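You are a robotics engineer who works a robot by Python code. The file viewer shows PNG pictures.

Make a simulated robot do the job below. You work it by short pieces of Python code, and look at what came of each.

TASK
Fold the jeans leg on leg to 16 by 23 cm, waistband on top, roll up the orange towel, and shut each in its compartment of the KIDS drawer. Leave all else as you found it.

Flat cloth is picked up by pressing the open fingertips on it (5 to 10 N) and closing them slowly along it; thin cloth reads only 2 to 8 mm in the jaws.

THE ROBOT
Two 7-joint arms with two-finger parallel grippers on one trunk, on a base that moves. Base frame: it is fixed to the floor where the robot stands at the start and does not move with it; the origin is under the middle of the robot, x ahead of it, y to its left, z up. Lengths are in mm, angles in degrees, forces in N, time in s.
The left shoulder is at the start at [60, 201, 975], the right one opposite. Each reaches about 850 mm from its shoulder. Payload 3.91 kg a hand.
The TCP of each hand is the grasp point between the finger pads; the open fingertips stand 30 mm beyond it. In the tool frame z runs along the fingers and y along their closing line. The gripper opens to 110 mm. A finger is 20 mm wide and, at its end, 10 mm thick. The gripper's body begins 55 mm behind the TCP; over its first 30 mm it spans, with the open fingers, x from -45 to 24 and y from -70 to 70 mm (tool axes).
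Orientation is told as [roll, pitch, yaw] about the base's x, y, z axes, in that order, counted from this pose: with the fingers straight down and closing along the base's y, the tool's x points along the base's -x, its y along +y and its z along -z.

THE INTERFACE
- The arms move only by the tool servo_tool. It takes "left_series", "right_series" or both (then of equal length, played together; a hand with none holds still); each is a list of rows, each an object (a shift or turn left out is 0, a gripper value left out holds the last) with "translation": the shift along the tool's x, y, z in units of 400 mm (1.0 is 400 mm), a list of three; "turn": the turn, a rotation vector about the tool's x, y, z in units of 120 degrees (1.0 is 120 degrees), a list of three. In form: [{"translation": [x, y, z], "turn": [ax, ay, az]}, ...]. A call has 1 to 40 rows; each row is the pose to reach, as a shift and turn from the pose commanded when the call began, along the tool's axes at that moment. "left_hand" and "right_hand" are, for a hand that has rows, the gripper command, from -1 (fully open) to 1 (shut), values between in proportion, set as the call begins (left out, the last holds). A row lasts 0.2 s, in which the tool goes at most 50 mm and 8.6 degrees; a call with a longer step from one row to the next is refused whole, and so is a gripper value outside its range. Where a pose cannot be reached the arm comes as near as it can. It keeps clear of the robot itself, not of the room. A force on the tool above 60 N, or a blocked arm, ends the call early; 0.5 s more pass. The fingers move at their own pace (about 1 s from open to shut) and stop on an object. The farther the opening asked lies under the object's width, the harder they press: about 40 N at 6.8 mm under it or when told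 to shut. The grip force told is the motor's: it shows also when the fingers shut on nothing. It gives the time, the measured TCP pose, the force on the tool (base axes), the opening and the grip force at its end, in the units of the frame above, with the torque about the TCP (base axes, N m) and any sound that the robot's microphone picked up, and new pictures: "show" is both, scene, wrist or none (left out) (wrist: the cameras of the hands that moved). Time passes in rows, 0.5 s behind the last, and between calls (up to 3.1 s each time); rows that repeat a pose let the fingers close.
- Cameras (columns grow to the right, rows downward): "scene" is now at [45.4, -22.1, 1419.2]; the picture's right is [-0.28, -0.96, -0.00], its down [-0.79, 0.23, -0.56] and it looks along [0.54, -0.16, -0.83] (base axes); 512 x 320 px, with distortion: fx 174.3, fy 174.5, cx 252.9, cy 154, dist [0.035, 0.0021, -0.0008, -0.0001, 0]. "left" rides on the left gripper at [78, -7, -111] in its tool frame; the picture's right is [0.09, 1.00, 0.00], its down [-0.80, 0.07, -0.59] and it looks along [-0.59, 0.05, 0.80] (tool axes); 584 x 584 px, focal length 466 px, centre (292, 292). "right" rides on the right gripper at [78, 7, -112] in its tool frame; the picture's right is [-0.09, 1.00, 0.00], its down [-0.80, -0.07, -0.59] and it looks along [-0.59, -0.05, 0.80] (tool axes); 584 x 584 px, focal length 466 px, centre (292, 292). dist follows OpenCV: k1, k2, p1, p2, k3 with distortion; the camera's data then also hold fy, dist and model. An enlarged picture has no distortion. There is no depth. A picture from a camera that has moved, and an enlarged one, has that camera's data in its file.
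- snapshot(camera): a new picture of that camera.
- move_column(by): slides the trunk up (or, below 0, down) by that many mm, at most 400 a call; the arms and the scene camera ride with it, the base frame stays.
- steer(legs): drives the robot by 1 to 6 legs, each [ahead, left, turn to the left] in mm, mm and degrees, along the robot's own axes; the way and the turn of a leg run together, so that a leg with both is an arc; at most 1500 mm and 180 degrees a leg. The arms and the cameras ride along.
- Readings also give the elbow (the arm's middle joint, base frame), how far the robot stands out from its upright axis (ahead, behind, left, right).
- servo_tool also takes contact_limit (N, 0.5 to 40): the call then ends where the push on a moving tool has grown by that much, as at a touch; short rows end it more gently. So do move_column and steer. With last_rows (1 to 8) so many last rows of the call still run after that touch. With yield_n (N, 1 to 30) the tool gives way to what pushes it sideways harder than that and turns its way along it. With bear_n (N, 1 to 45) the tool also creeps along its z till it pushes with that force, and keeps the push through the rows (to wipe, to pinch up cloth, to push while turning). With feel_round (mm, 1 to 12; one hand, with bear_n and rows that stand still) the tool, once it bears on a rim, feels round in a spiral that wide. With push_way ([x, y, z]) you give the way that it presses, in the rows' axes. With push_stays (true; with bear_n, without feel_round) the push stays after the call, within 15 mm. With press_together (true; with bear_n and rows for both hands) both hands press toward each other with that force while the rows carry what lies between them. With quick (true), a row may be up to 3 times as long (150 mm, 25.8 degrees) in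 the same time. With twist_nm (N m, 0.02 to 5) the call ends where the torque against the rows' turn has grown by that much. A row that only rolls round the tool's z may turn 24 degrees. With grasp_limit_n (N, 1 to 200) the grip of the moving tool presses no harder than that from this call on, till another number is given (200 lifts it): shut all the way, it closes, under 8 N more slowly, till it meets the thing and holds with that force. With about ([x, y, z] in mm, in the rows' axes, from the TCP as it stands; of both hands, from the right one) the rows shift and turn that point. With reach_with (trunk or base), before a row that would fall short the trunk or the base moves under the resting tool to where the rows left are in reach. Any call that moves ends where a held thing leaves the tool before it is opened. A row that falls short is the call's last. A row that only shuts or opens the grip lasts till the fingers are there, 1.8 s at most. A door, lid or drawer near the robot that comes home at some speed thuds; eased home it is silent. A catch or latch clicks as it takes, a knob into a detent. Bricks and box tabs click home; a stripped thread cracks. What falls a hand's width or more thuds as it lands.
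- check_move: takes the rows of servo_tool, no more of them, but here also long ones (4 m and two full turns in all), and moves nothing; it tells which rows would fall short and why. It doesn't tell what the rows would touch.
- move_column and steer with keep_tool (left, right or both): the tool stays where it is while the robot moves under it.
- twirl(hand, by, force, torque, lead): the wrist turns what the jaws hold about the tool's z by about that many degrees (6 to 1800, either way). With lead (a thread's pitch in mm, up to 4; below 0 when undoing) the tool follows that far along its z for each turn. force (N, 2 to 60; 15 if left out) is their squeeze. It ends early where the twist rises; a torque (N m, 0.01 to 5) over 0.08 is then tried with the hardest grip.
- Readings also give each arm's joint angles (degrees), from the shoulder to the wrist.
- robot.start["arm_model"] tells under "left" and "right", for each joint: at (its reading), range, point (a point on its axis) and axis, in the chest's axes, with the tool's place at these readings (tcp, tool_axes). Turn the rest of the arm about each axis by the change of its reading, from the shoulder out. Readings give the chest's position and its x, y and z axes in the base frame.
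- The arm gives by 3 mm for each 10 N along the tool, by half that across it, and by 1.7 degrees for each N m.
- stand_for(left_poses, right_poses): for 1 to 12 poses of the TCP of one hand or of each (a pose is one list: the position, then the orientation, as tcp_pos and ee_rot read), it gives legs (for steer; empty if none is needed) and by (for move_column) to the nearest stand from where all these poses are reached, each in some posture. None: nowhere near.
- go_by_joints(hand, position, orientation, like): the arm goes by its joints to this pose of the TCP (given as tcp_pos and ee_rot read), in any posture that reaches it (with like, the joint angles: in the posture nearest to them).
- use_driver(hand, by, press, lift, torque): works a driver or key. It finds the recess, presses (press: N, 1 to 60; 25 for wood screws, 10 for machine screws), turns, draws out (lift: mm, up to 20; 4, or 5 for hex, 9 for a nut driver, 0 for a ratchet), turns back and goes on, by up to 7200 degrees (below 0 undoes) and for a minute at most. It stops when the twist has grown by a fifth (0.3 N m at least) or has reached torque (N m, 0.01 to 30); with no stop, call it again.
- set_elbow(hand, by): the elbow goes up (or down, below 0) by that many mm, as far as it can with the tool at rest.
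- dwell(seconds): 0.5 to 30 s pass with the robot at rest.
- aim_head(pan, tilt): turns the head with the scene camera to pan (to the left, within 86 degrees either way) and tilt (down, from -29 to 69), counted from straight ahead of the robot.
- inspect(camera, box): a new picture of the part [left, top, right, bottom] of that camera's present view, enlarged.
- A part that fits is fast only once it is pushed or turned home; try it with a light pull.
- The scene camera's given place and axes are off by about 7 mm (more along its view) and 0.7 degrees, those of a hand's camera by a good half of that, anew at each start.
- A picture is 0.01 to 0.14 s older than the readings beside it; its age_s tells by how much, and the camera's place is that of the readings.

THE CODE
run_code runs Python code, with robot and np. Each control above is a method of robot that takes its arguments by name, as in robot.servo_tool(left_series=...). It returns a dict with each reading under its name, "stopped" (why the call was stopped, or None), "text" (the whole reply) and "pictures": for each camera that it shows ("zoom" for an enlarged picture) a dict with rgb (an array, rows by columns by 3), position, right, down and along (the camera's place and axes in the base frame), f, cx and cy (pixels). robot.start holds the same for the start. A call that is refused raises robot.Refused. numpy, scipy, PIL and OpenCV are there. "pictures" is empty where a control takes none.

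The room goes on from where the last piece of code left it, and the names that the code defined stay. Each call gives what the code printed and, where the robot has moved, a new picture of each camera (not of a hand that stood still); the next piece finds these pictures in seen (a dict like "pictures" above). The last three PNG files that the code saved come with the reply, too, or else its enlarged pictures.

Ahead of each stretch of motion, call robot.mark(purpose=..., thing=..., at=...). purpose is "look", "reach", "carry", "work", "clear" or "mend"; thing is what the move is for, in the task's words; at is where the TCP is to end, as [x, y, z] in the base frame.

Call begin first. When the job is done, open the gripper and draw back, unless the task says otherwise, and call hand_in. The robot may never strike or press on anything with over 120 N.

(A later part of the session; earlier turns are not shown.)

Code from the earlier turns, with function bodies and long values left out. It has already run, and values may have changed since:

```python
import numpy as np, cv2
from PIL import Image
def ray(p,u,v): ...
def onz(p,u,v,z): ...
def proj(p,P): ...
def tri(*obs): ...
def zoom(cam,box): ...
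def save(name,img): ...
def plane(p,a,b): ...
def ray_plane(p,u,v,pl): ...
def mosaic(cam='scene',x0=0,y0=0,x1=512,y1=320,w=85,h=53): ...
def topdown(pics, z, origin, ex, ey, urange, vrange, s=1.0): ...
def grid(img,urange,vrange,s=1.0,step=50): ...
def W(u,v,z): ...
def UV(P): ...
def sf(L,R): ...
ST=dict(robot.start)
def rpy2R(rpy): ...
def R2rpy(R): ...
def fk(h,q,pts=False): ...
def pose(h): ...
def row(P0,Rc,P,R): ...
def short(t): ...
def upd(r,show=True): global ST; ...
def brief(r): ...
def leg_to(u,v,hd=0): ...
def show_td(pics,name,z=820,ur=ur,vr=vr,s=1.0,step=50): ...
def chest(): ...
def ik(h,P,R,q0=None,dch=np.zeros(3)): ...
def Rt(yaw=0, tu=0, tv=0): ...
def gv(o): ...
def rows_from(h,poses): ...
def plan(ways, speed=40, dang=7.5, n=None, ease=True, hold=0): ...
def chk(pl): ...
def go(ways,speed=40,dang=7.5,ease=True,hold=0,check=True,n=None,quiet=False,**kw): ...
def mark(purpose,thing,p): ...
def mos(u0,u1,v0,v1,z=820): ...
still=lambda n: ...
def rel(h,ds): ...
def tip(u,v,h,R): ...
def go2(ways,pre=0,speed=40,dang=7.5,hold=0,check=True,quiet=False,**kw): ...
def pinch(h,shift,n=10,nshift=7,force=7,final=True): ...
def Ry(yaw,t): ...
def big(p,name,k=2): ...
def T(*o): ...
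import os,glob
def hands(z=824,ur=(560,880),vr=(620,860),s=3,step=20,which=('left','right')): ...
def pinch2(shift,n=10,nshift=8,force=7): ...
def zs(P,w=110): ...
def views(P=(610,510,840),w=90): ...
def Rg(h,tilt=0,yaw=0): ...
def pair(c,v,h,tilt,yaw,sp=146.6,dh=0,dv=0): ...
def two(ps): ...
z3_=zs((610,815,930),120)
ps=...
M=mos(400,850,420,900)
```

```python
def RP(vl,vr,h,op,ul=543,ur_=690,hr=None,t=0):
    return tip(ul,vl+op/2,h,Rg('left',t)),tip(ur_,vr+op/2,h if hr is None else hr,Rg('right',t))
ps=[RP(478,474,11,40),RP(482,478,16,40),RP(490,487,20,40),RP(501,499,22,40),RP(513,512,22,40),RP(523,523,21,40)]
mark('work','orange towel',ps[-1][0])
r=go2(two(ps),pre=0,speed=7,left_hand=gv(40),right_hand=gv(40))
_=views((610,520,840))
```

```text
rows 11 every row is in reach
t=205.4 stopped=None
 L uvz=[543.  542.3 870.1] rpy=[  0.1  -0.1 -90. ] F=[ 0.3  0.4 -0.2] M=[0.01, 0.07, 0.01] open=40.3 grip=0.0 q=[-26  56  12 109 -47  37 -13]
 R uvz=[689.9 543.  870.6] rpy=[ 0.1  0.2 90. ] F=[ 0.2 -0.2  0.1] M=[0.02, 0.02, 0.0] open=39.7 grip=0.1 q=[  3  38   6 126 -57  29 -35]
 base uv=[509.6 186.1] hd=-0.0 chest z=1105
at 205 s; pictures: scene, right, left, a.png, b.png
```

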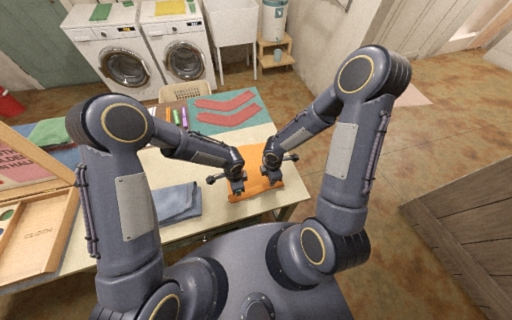

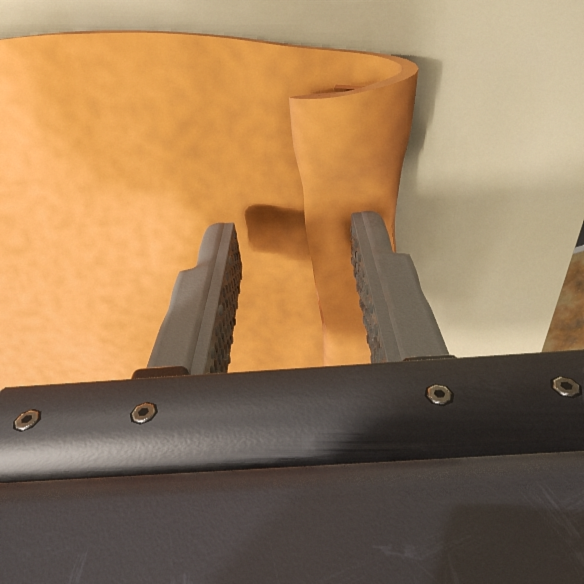

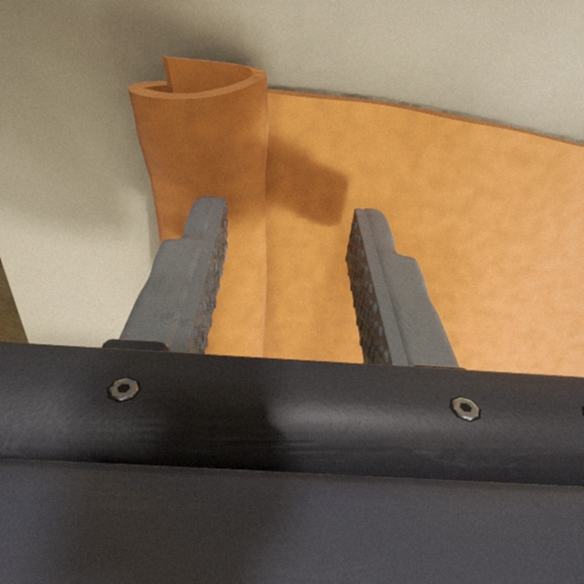

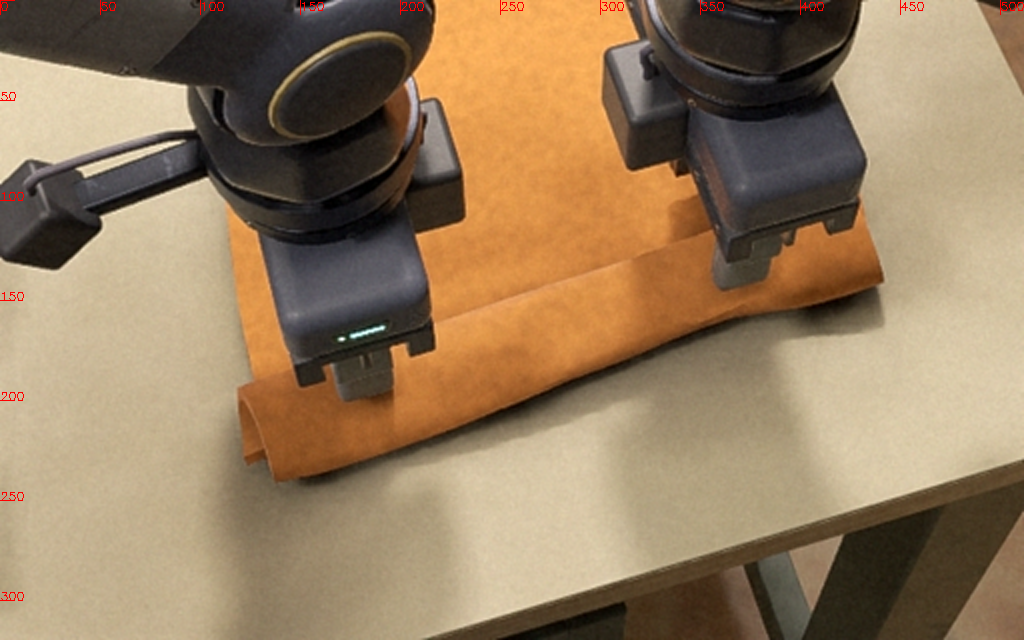

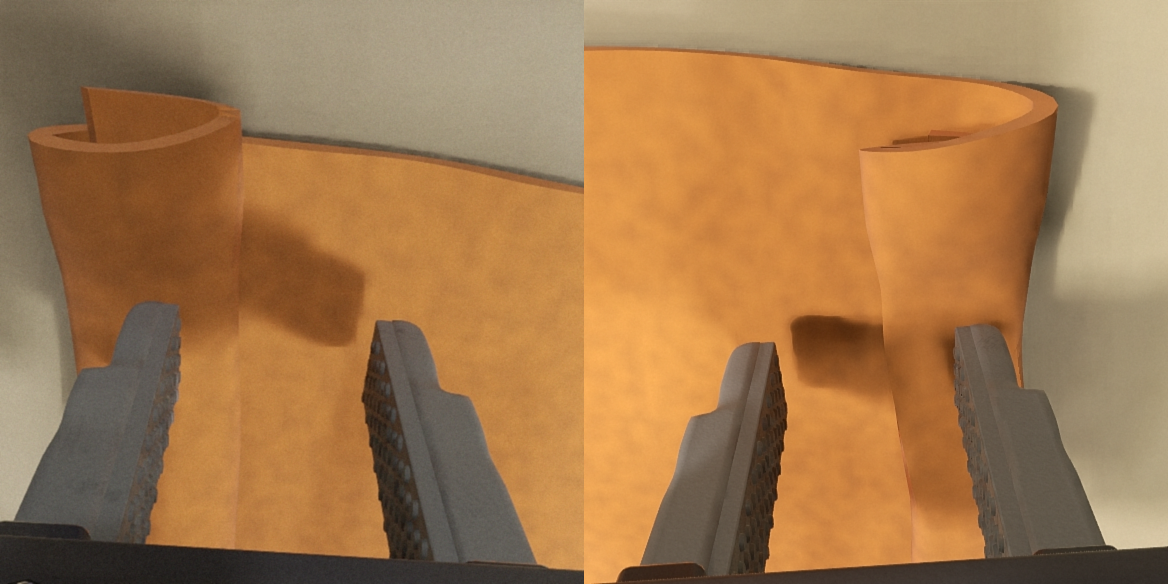

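```python
ps=[RP(545,545,20,40),RP(566,567,20,40)]
r=go2(two(ps),pre=0,speed=10)
_=views((610,540,840))
H=hands(z=838,ur=(460,780),vr=(470,650),s=3)
save('td2.png',np.vstack([np.array(Image.open('td2.png')),np.array(Image.open('td3.png'))]));os.remove('td3.png')
```

```text
rows 6 every row is in reach
t=207.6 stopped=None
 L uvz=[543.2 586.1 869.8] rpy=[  0.   -0.1 -90. ] F=[ 0.   0.3 -0.3] M=[-0.02, 0.05, 0.01] open=40.3 grip=0.1 q=[-22  58  13 101 -46  41 -20]
 R uvz=[690.2 587.  870.8] rpy=[ 0.  -0.3 90. ] F=[ 0.3 -0.2  0.2] M=[0.03, 0.01, 0.0] open=39.7 grip=0.0 q=[  6  41   9 117 -52  34 -42]
 base uv=[509.6 186.1] hd=-0.0 chest z=1105
at 208 s; pictures: scene, right, left, a.png, b.png, td2.png
```

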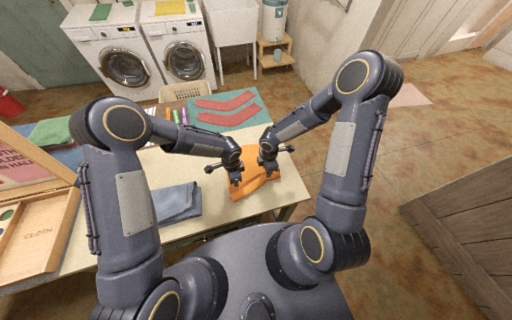

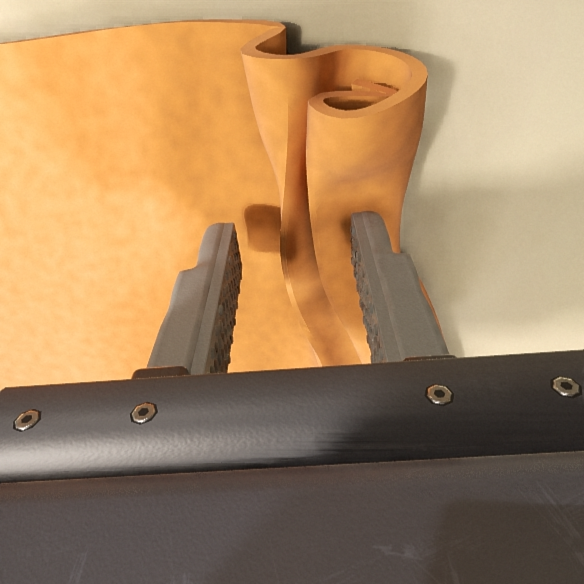

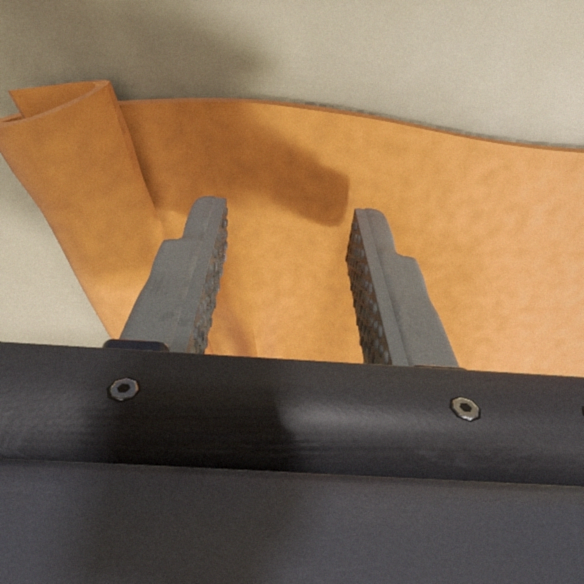

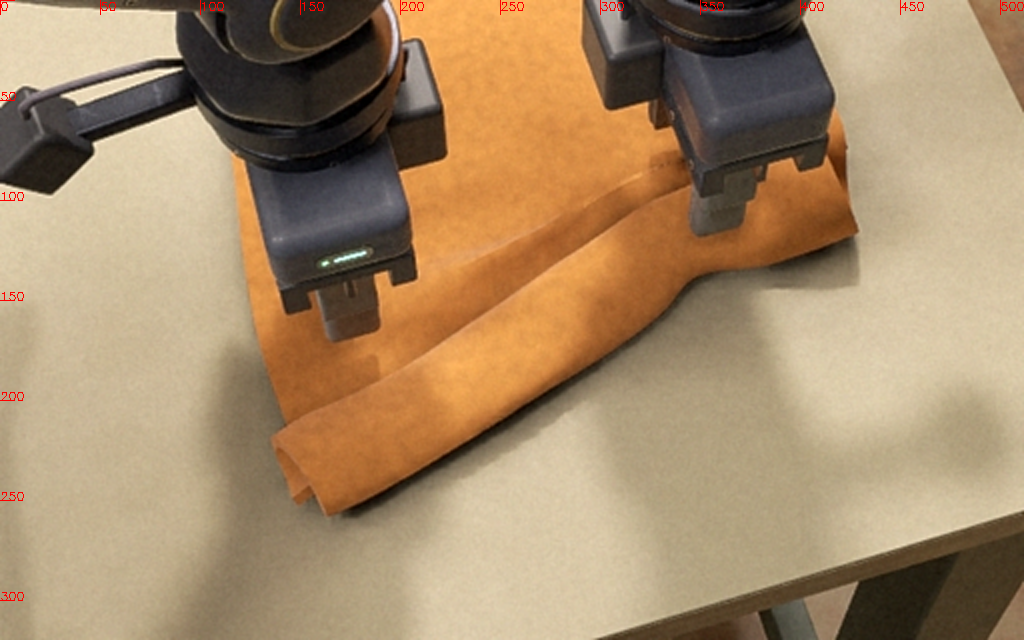

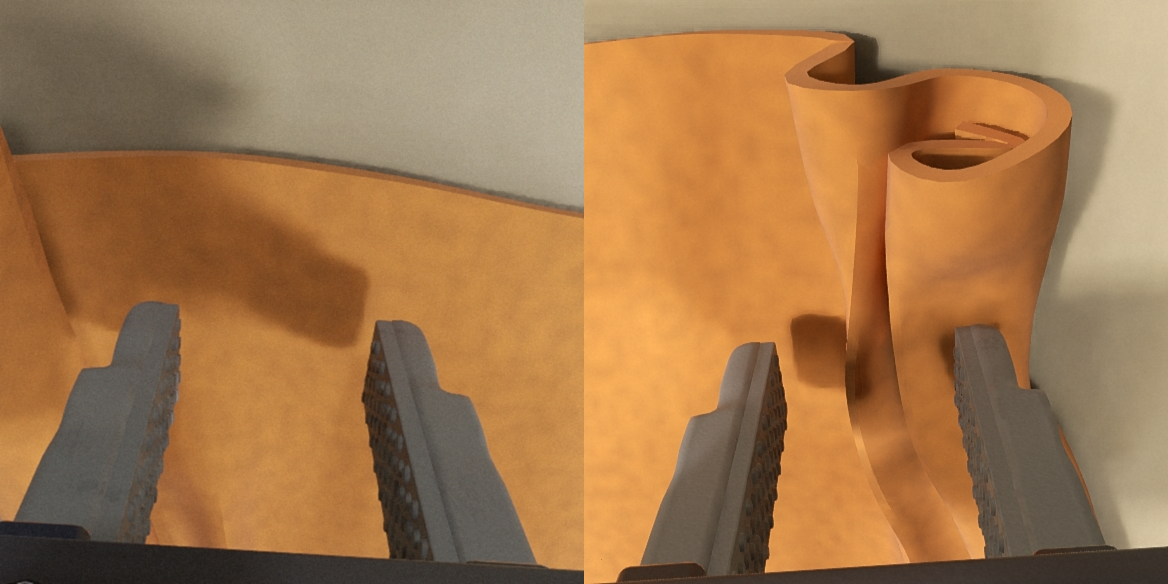

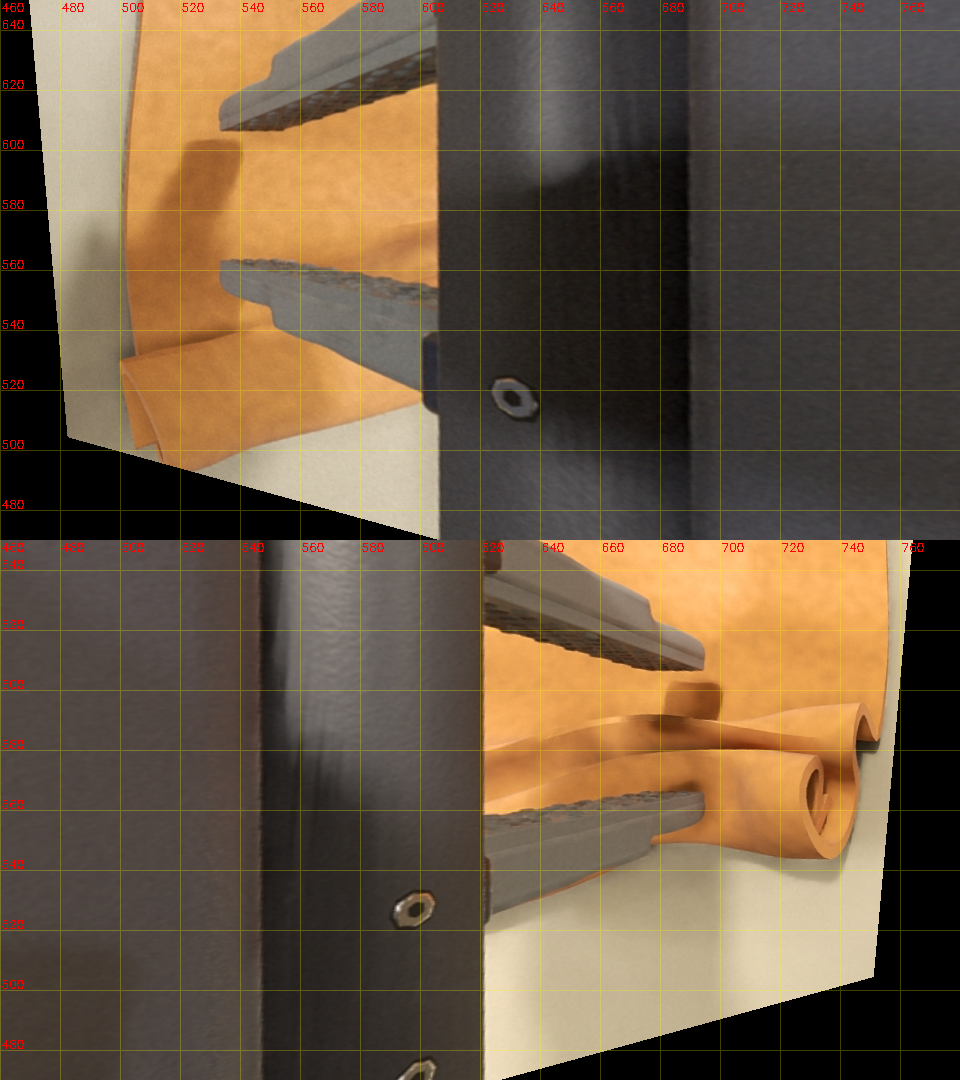

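```python
ps=[(tip(545,580,40,Rg('left')),tip(690,573,20.5,Rg('right'))),(tip(552,545,48,Rg('left')),tip(690,556,20.5,Rg('right'))),(tip(555,520,46,Rg('left')),tip(690,540,20.5,Rg('right')))]
mark('mend','orange towel',ps[-1][1])
r=go2(two(ps),pre=0,speed=16,left_hand=gv(56))
def look(P=(615,540,840),vr=(460,640),z=838):
    a=zs(P,95);big(a,'a.png')
    H=hands(z=z,ur=(470,790),vr=vr,s=3)
    l=np.array(Image.open('td2.png'));rr=np.array(Image.open('td3.png'))
    cut=int((UV(ST['left_tcp_pos'])[0]+UV(ST['right_tcp_pos'])[0])/2-470)*3
    save('td2.png',np.hstack([l[:,:cut],rr[:,cut:]]));os.remove('td3.png')
look()
```

```text
rows 7 every row is in reach
t=209.4 stopped=None
 L uvz=[554.7 519.7 896.5] rpy=[  0.   0. -90.] F=[-0.2  0.2  0.1] M=[-0.01, 0.02, 0.01] open=56.3 grip=0.0 q=[-29  52  14 112 -45  39 -11]
 R uvz=[690.1 539.9 870.8] rpy=[-0.3  0.3 90. ] F=[-0.1  0.1  0. ] M=[-0.01, 0.02, 0.01] open=39.4 grip=0.1 q=[  2  38   5 127 -58  28 -34]
 base uv=[509.6 186.1] hd=-0.0 chest z=1105
at 209 s; pictures: scene, right, left, a.png, td2.png
```

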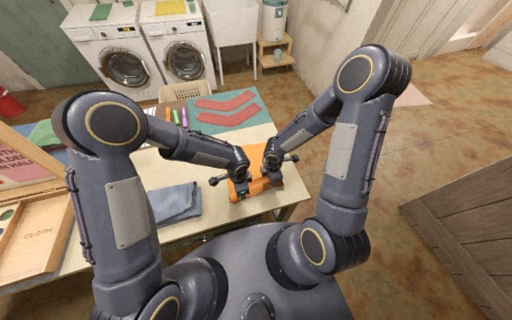

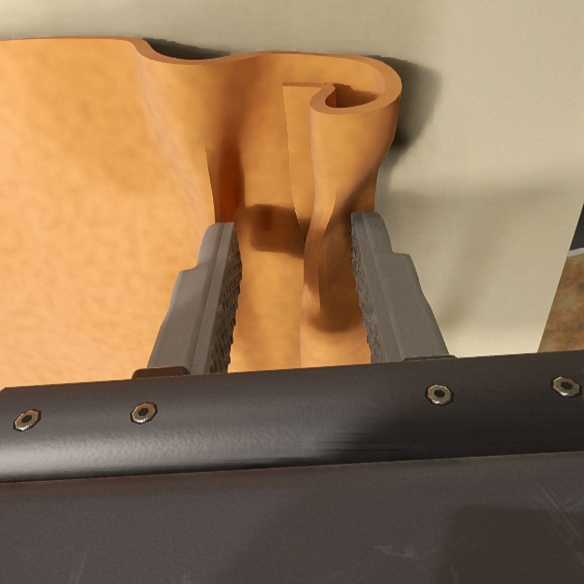

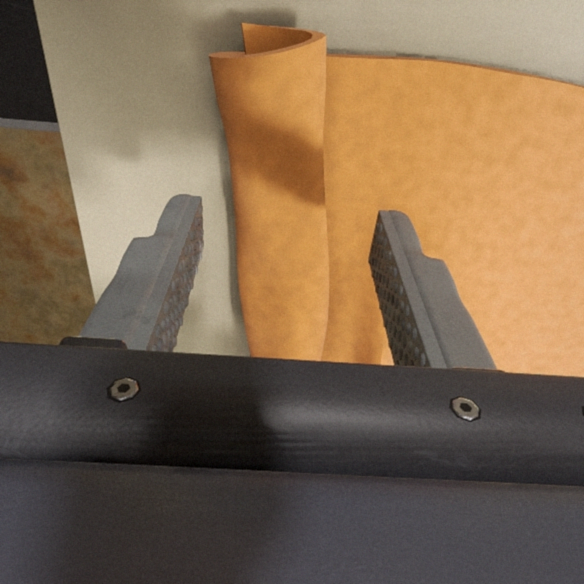

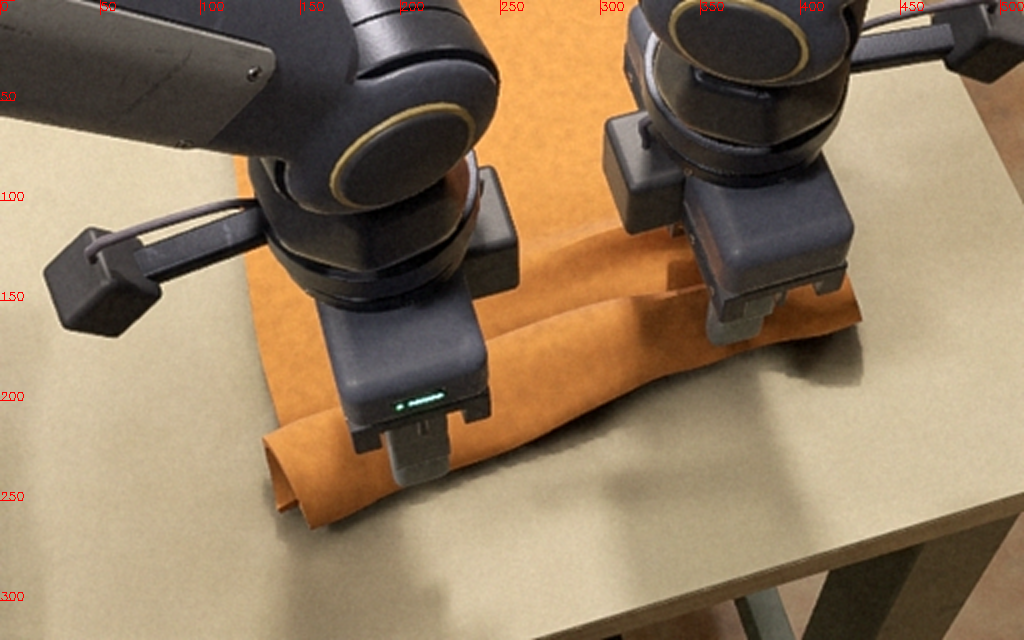

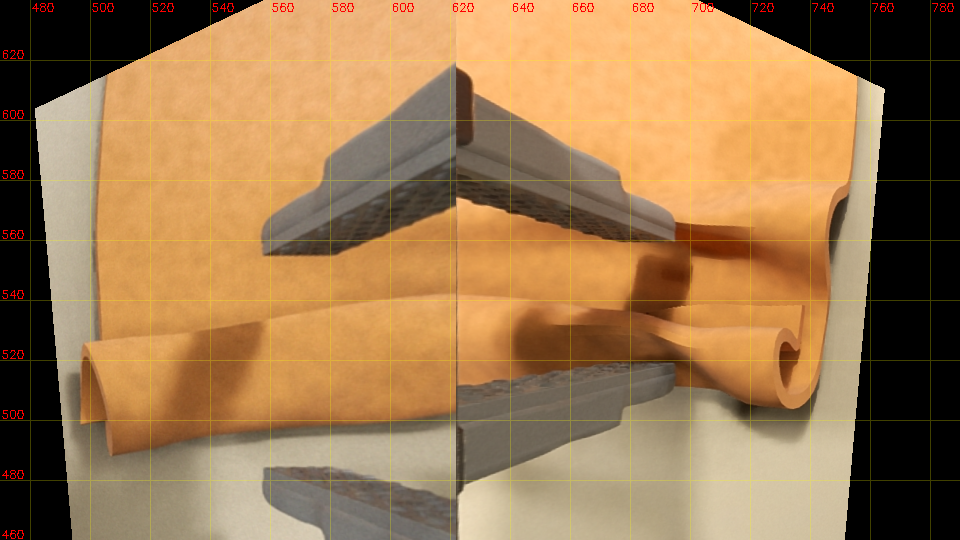

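```python
ps=[(tip(555,517,44,Rg('left')),tip(690,540,36,Rg('right'))),(tip(555,516,38,Rg('left')),tip(697,523,38,Rg('right'))),(tip(555,516,6.5,Rg('left')),tip(698,523,6.2,Rg('right')))]
mark('work','orange towel',ps[-1][1])
r=go2(two(ps),pre=0,speed=13,left_hand=gv(50),right_hand=gv(50))
dl=[(0,-9*min(1,(i+1)/9),0) for i in range(10)];dr=[(0,-13*min(1,(i+1)/10),0) for i in range(10)]
r=upd(robot.servo_tool(left_series=rel('left',dl),right_series=rel('right',dr),left_hand=gv(20),right_hand=gv(20),grasp_limit_n=7))
_=views((615,520,840))
```

```text
rows 7 every row is in reach
t=211.7 stopped=None
 L uvz=[555.  516.1 857.7] rpy=[ -0.2  -0.1 -90. ] F=[0.6 0.2 2.4] M=[-0.06, 0.11, 0.03] open=50.5 grip=0.0 q=[-30  58  10 111 -48  33  -8]
 R uvz=[697.8 522.6 856.7] rpy=[ 0.4 -0.4 90. ] F=[0.9 0.1 2.2] M=[-0.02, 0.07, 0.03] open=49.6 grip=0.0 q=[  2  39   1 129 -62  23 -31]
 base uv=[509.6 186.1] hd=-0.0 chest z=1105
t=214.8 stopped=None
 L uvz=[555.2 506.8 857.5] rpy=[ -0.3   0.2 -89.9] F=[-0.   0.2  2.2] M=[-0.01, 0.13, 0.01] open=19.1 grip=0.5 q=[-32  58  10 113 -48  33  -6]
 R uvz=[697.6 509.6 856.7] rpy=[ 0.2 -0.3 90. ] F=[ 0.5 -0.4  2.5] M=[-0.03, 0.07, 0.01] open=18.0 grip=0.2 q=[  0  39  -1 132 -65  21 -27]
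 base uv=[509.6 186.1] hd=-0.0 chest z=1105
at 215 s; pictures: scene, right, left, a.png, b.png
```

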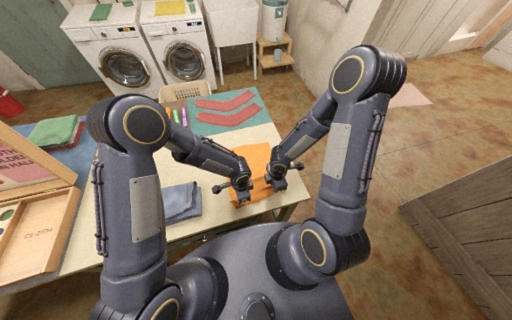

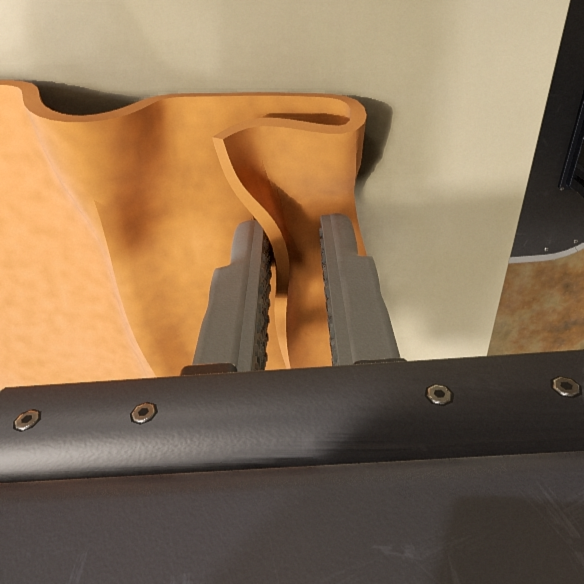

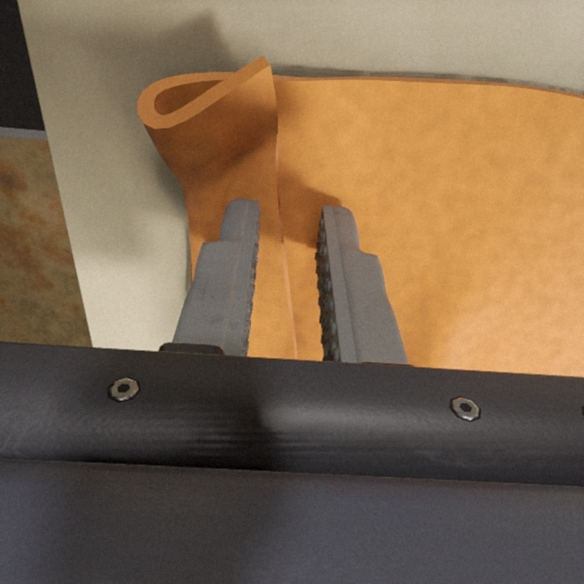

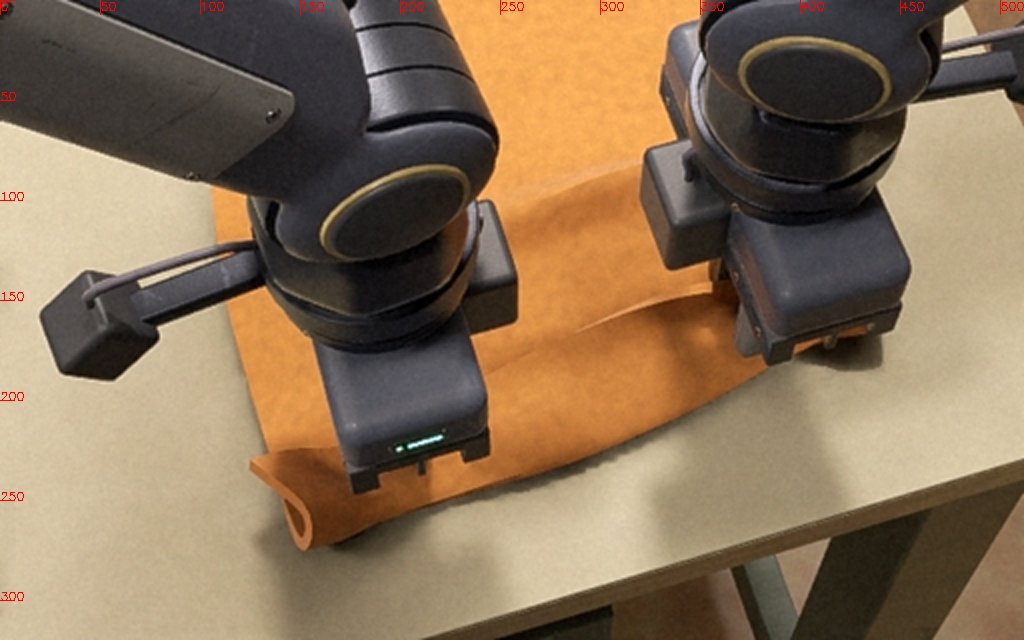

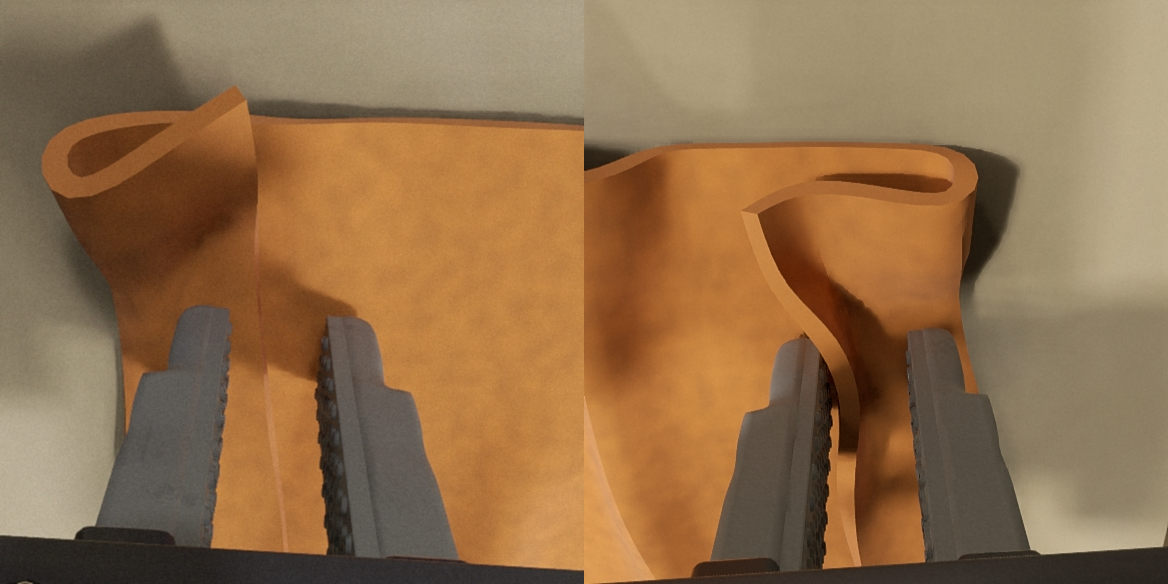

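```python
ps=[(tip(555,510,30,Rg('left')),tip(698,514,30,Rg('right'))),(tip(556,560,75,Rg('left')),tip(700,560,75,Rg('right'))),(tip(560,745,65,Rg('left')),tip(706,742,65,Rg('right')))]
mark('mend','orange towel',ps[-1][0])
r=go2(two(ps),pre=1,speed=35,left_hand=gv(50),right_hand=gv(50),grasp_limit_n=200)
look((630,720,830),vr=(660,840),z=824)
M=mos(400,850,420,900);show_td(M,'td1.png',z=826,ur=(380,860),vr=(400,900),s=1.8,step=25);
```

```text
rows 10 every row is in reach
t=217.8 stopped=None
 L uvz=[560.3 745.4 915.1] rpy=[  0.2   0.  -90.4] F=[-0.3  0.3  0.2] M=[-0.04, 0.04, 0.01] open=50.2 grip=0.1 q=[-17  69  18  63 -39  65 -44]
 R uvz=[706.1 742.  915.2] rpy=[ 0.2  0.2 90. ] F=[-0.3 -0.2 -0.1] M=[-0.03, -0.04, -0.01] open=50.2 grip=0.1 q=[  8  51  15  81 -39  57 -64]
 base uv=[509.6 186.1] hd=-0.0 chest z=1106
at 218 s; pictures: scene, right, left, a.png, td2.png, td1.png
```

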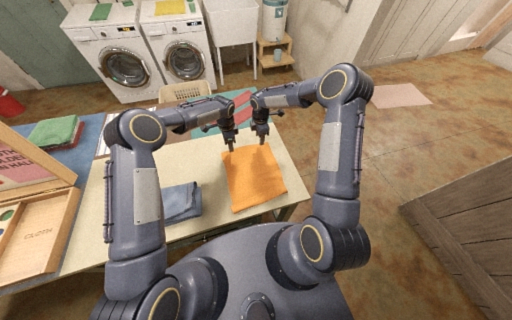

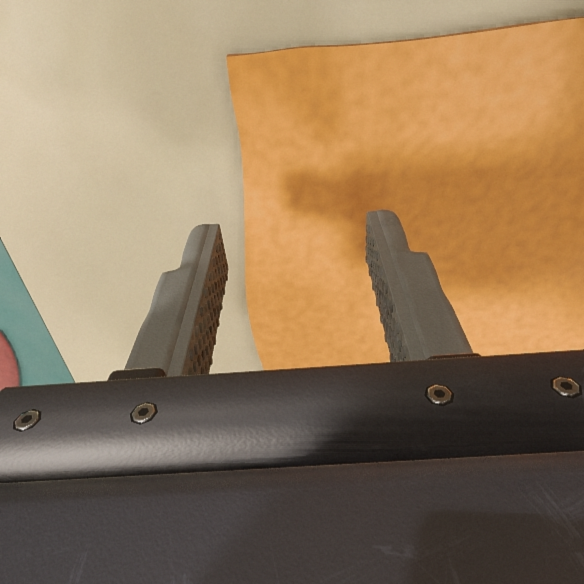

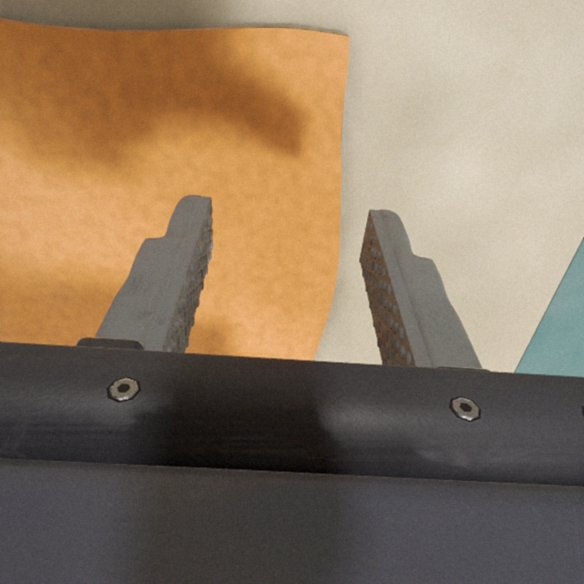

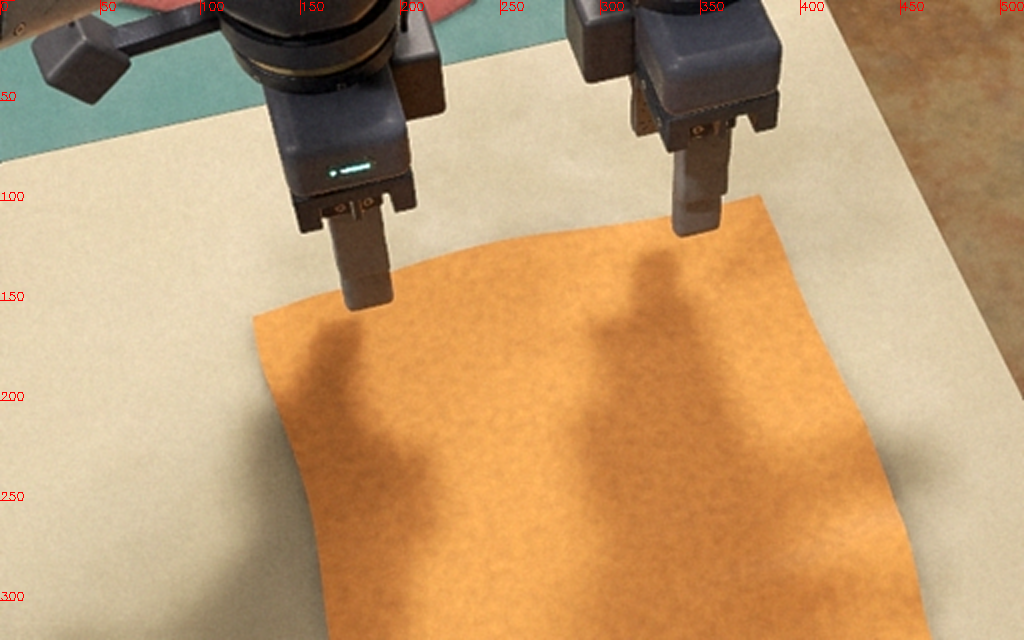

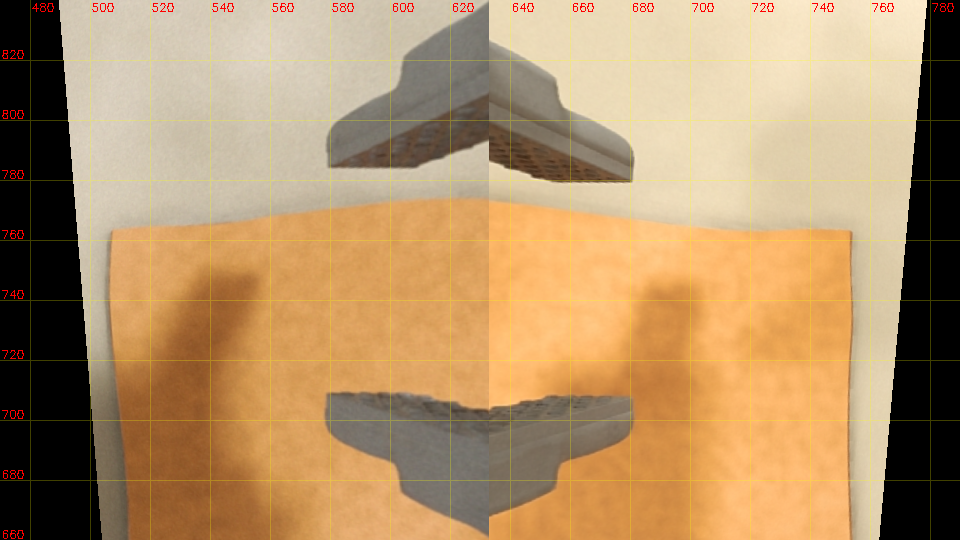

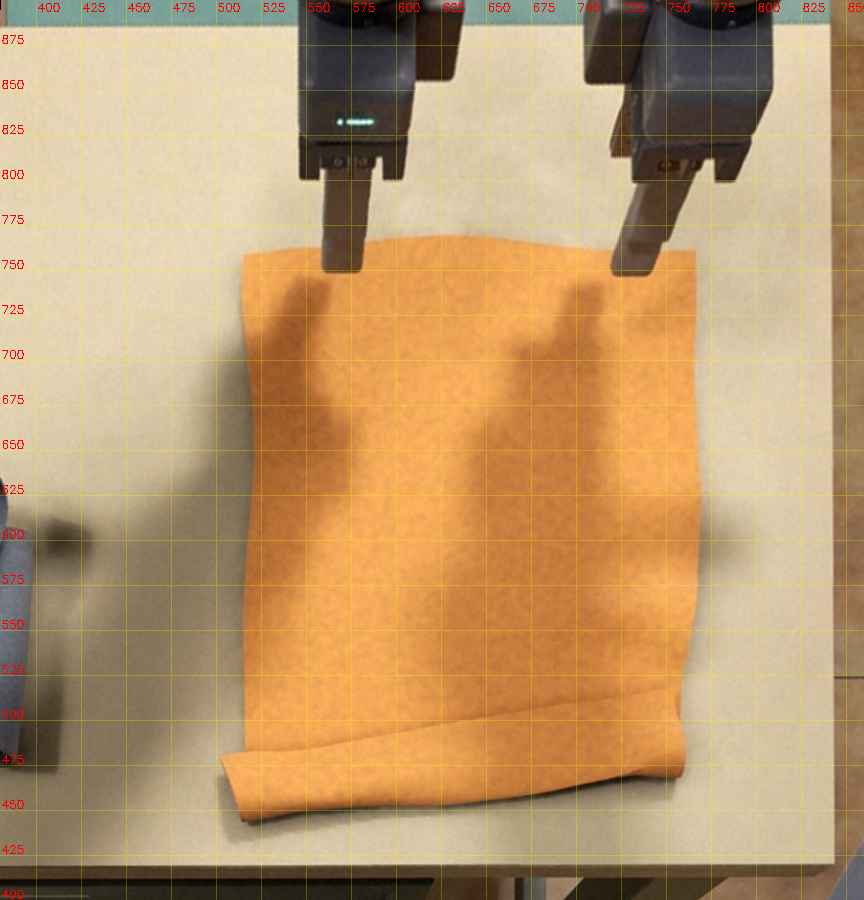

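```python
wl=[tip(558,746.5,7,Rg('left',-2.8,4))];wr=[tip(703,742.5,7,Rg('right',-2.8,-4))]
mark('mend','orange towel',wl[-1])
r=go({'left':wl,'right':wr},speed=25)
r=pinch2((0,-10,0),n=12,nshift=12)
_=views((630,740,840))
```

```text
rows 4 every row is in reach
t=219.5 stopped=None
 L uvz=[558.4 748.3 857.1] rpy=[ -2.5   0.  -85.7] F=[0.1 0.5 0.2] M=[-0.01, 0.08, 0.02] open=50.2 grip=0.1 q=[-16  76  16  58 -38  63 -41]
 R uvz=[702.9 744.  856.3] rpy=[ 2.6  0.1 86.3] F=[ 0.1 -0.   0. ] M=[0.0, 0.01, 0.0] open=50.2 grip=0.2 q=[  9  59  13  78 -40  54 -60]
 base uv=[509.6 186.1] hd=-0.0 chest z=1105
t=220.8 stopped=None
 L uvz=[557.9 747.8 851.6] rpy=[ -2.8   0.  -85.8] F=[-0.7 -0.8  6. ] M=[-0.01, 0.25, -0.01] open=50.2 grip=0.7 q=[-15  77  16  58 -38  63 -42]
 R uvz=[702.8 744.3 851.4] rpy=[ 2.8  0.2 86.3] F=[ 1.5 -0.2  8.2] M=[-0.09, 0.2, 0.04] open=50.2 grip=0.1 q=[  9  60  13  77 -40  54 -61]
 base uv=[509.6 186.1] hd=-0.0 chest z=1105
t=226.6 stopped=None
 L uvz=[558.5 739.6 852.5] rpy=[ -2.6  -0.3 -85.9] F=[0.6 2.2 6.6] M=[-0.05, 0.07, 0.02] open=10.4 grip=8.4 q=[-16  75  16  61 -38  61 -40]
 R uvz=[702.6 735.6 852.4] rpy=[ 2.4 -0.2 86. ] F=[-0.5  2.   7.1] M=[0.02, 0.06, 0.0] open=12.5 grip=5.9 q=[  9  58  13  80 -40  52 -60]
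 base uv=[509.6 186.1] hd=-0.1 chest z=1105
t=227.8 stopped=None
 L uvz=[558.6 738.  852.6] rpy=[ -2.9  -0.4 -85.8] F=[1.1 0.2 7.6] M=[-0.02, 0.1, 0.01] open=4.3 grip=39.6 q=[-15  75  16  61 -38  61 -41]
 R uvz=[702.2 733.9 852.5] rpy=[ 2.6 -0.2 86. ] F=[-0.2 -0.3  6.8] M=[-0.02, 0.08, 0.0] open=5.2 grip=26.3 q=[  9  58  13  80 -40  52 -59]
 base uv=[509.5 186. ] hd=-0.1 chest z=1105
at 228 s; pictures: scene, right, left, a.png, b.png
```

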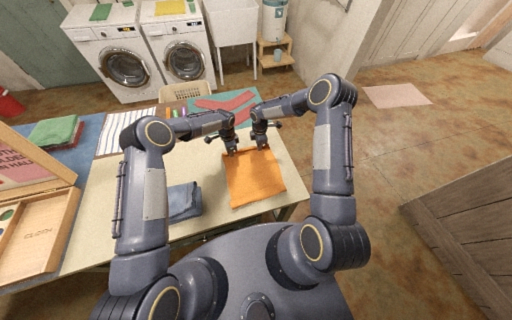

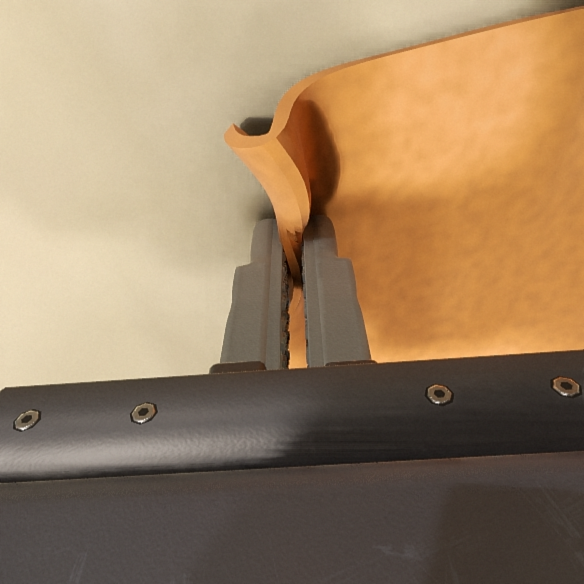

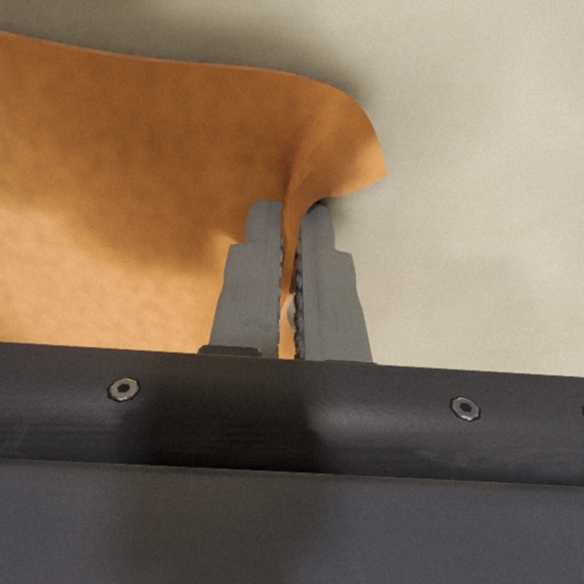

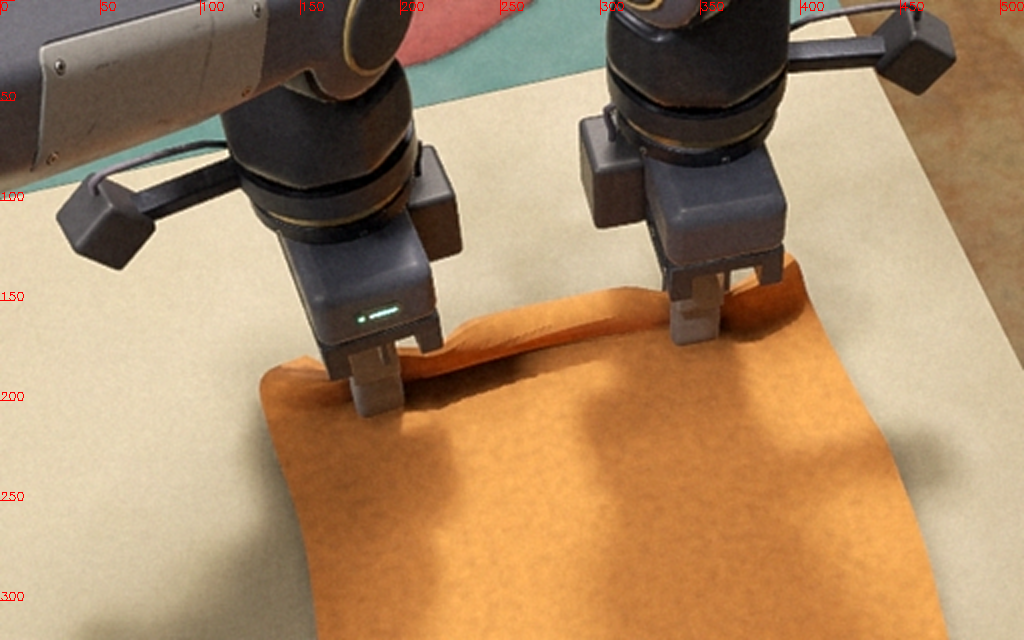

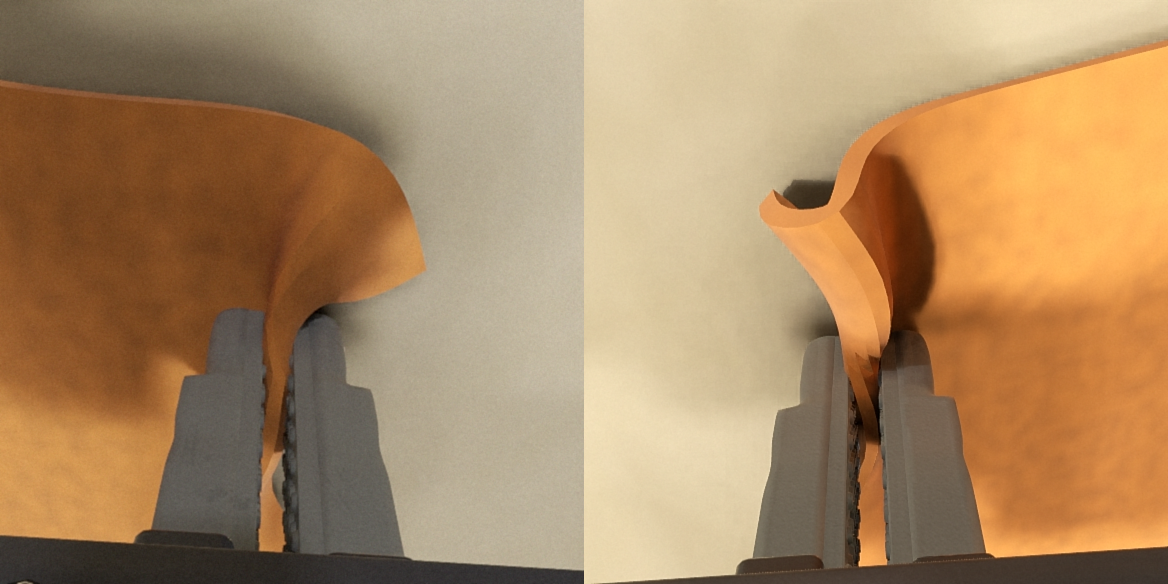

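```python
sp=145.2
ps=[pair(630,742,50,0,-1,sp=144.5),pair(624,775,200,10,0,sp=sp),pair(618,820,362,20,0,sp=sp)]
mark('mend','orange towel',ps[-1][0])
r=go2(two(ps),speed=30,hold=2)
z3_=zs((610,815,930),120)
```

```text
rows 16 every row is in reach
t=231.3 stopped=None
 L uvz=[ 546.4  808.3 1207.4] rpy=[ 19.9   0.3 -90.2] F=[ 0.9  0.4 -0.1] M=[-0.06, 0.16, 0.03] open=4.3 grip=40.5 q=[-29  55  16  35 -41  87 -55]
 R uvz=[ 689.9  809.4 1208.3] rpy=[-20.    0.1  90.1] F=[-0.9 -0.5 -0.7] M=[0.0, -0.01, 0.0] open=4.9 grip=24.9 q=[ -4  36  20  56 -37  78 -70]
 base uv=[509.6 186.1] hd=-0.0 chest z=1105
at 233 s; pictures: scene, right, left, 557_zoom.png
```

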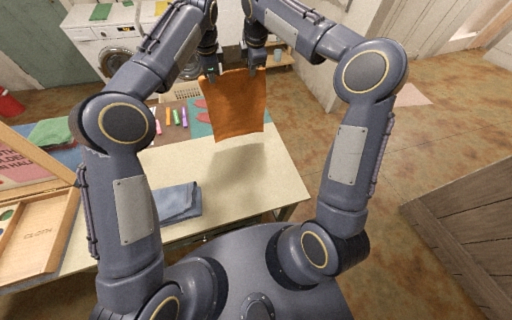

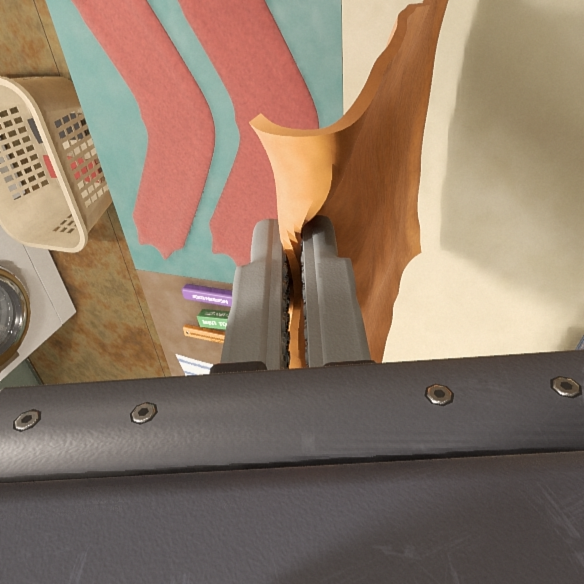

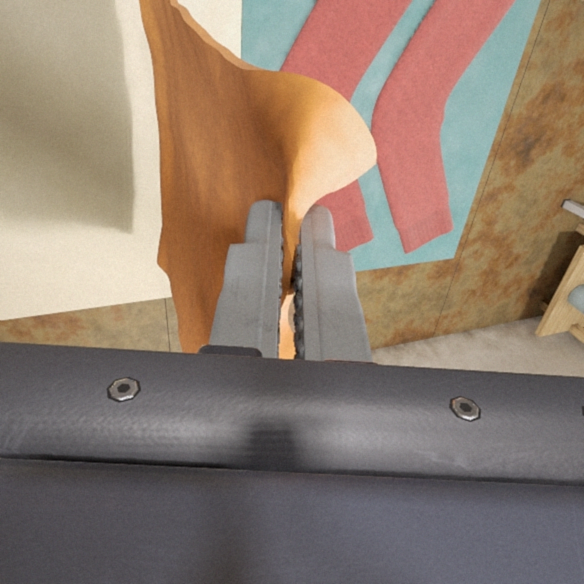

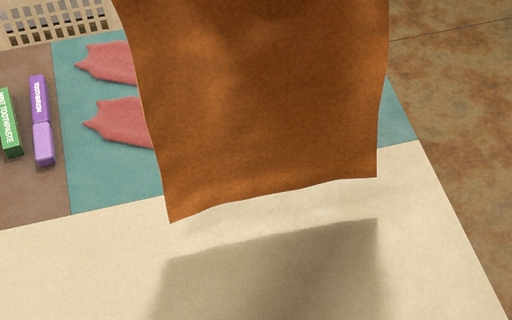

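```python
ps=[pair(618,v,h,t,0,sp=145.5) for v,h,t in((834,328,20),(797,293,20),(735,251,18),(608,136,14),(508,45,8),(476,14,0))]
mark('work','orange towel',ps[-1][0])
r=go(two(ps),speed=26)
M=mos(400,850,420,900);show_td(M,'td1.png',z=826,ur=(380,860),vr=(400,900),s=1.8,step=25);
_=views()
```

```text
rows 21 every row is in reach
t=238.3 stopped=None
 L uvz=[546.7 477.  862.2] rpy=[  0.5  -0.1 -89.9] F=[0.9 0.7 0. ] M=[-0.04, -0.06, 0.0] open=4.3 grip=39.4 q=[-34  56  10 119 -53  30   2]
 R uvz=[691.4 476.5 863.6] rpy=[-0.1 -0.2 89.7] F=[-1.   0.   0.4] M=[0.06, -0.08, 0.02] open=4.9 grip=24.9 q=[ -2  37   0 138 -76  21 -13]
 base uv=[509.6 186.1] hd=-0.0 chest z=1104
at 238 s; pictures: scene, right, left, td1.png, a.png, b.png
```

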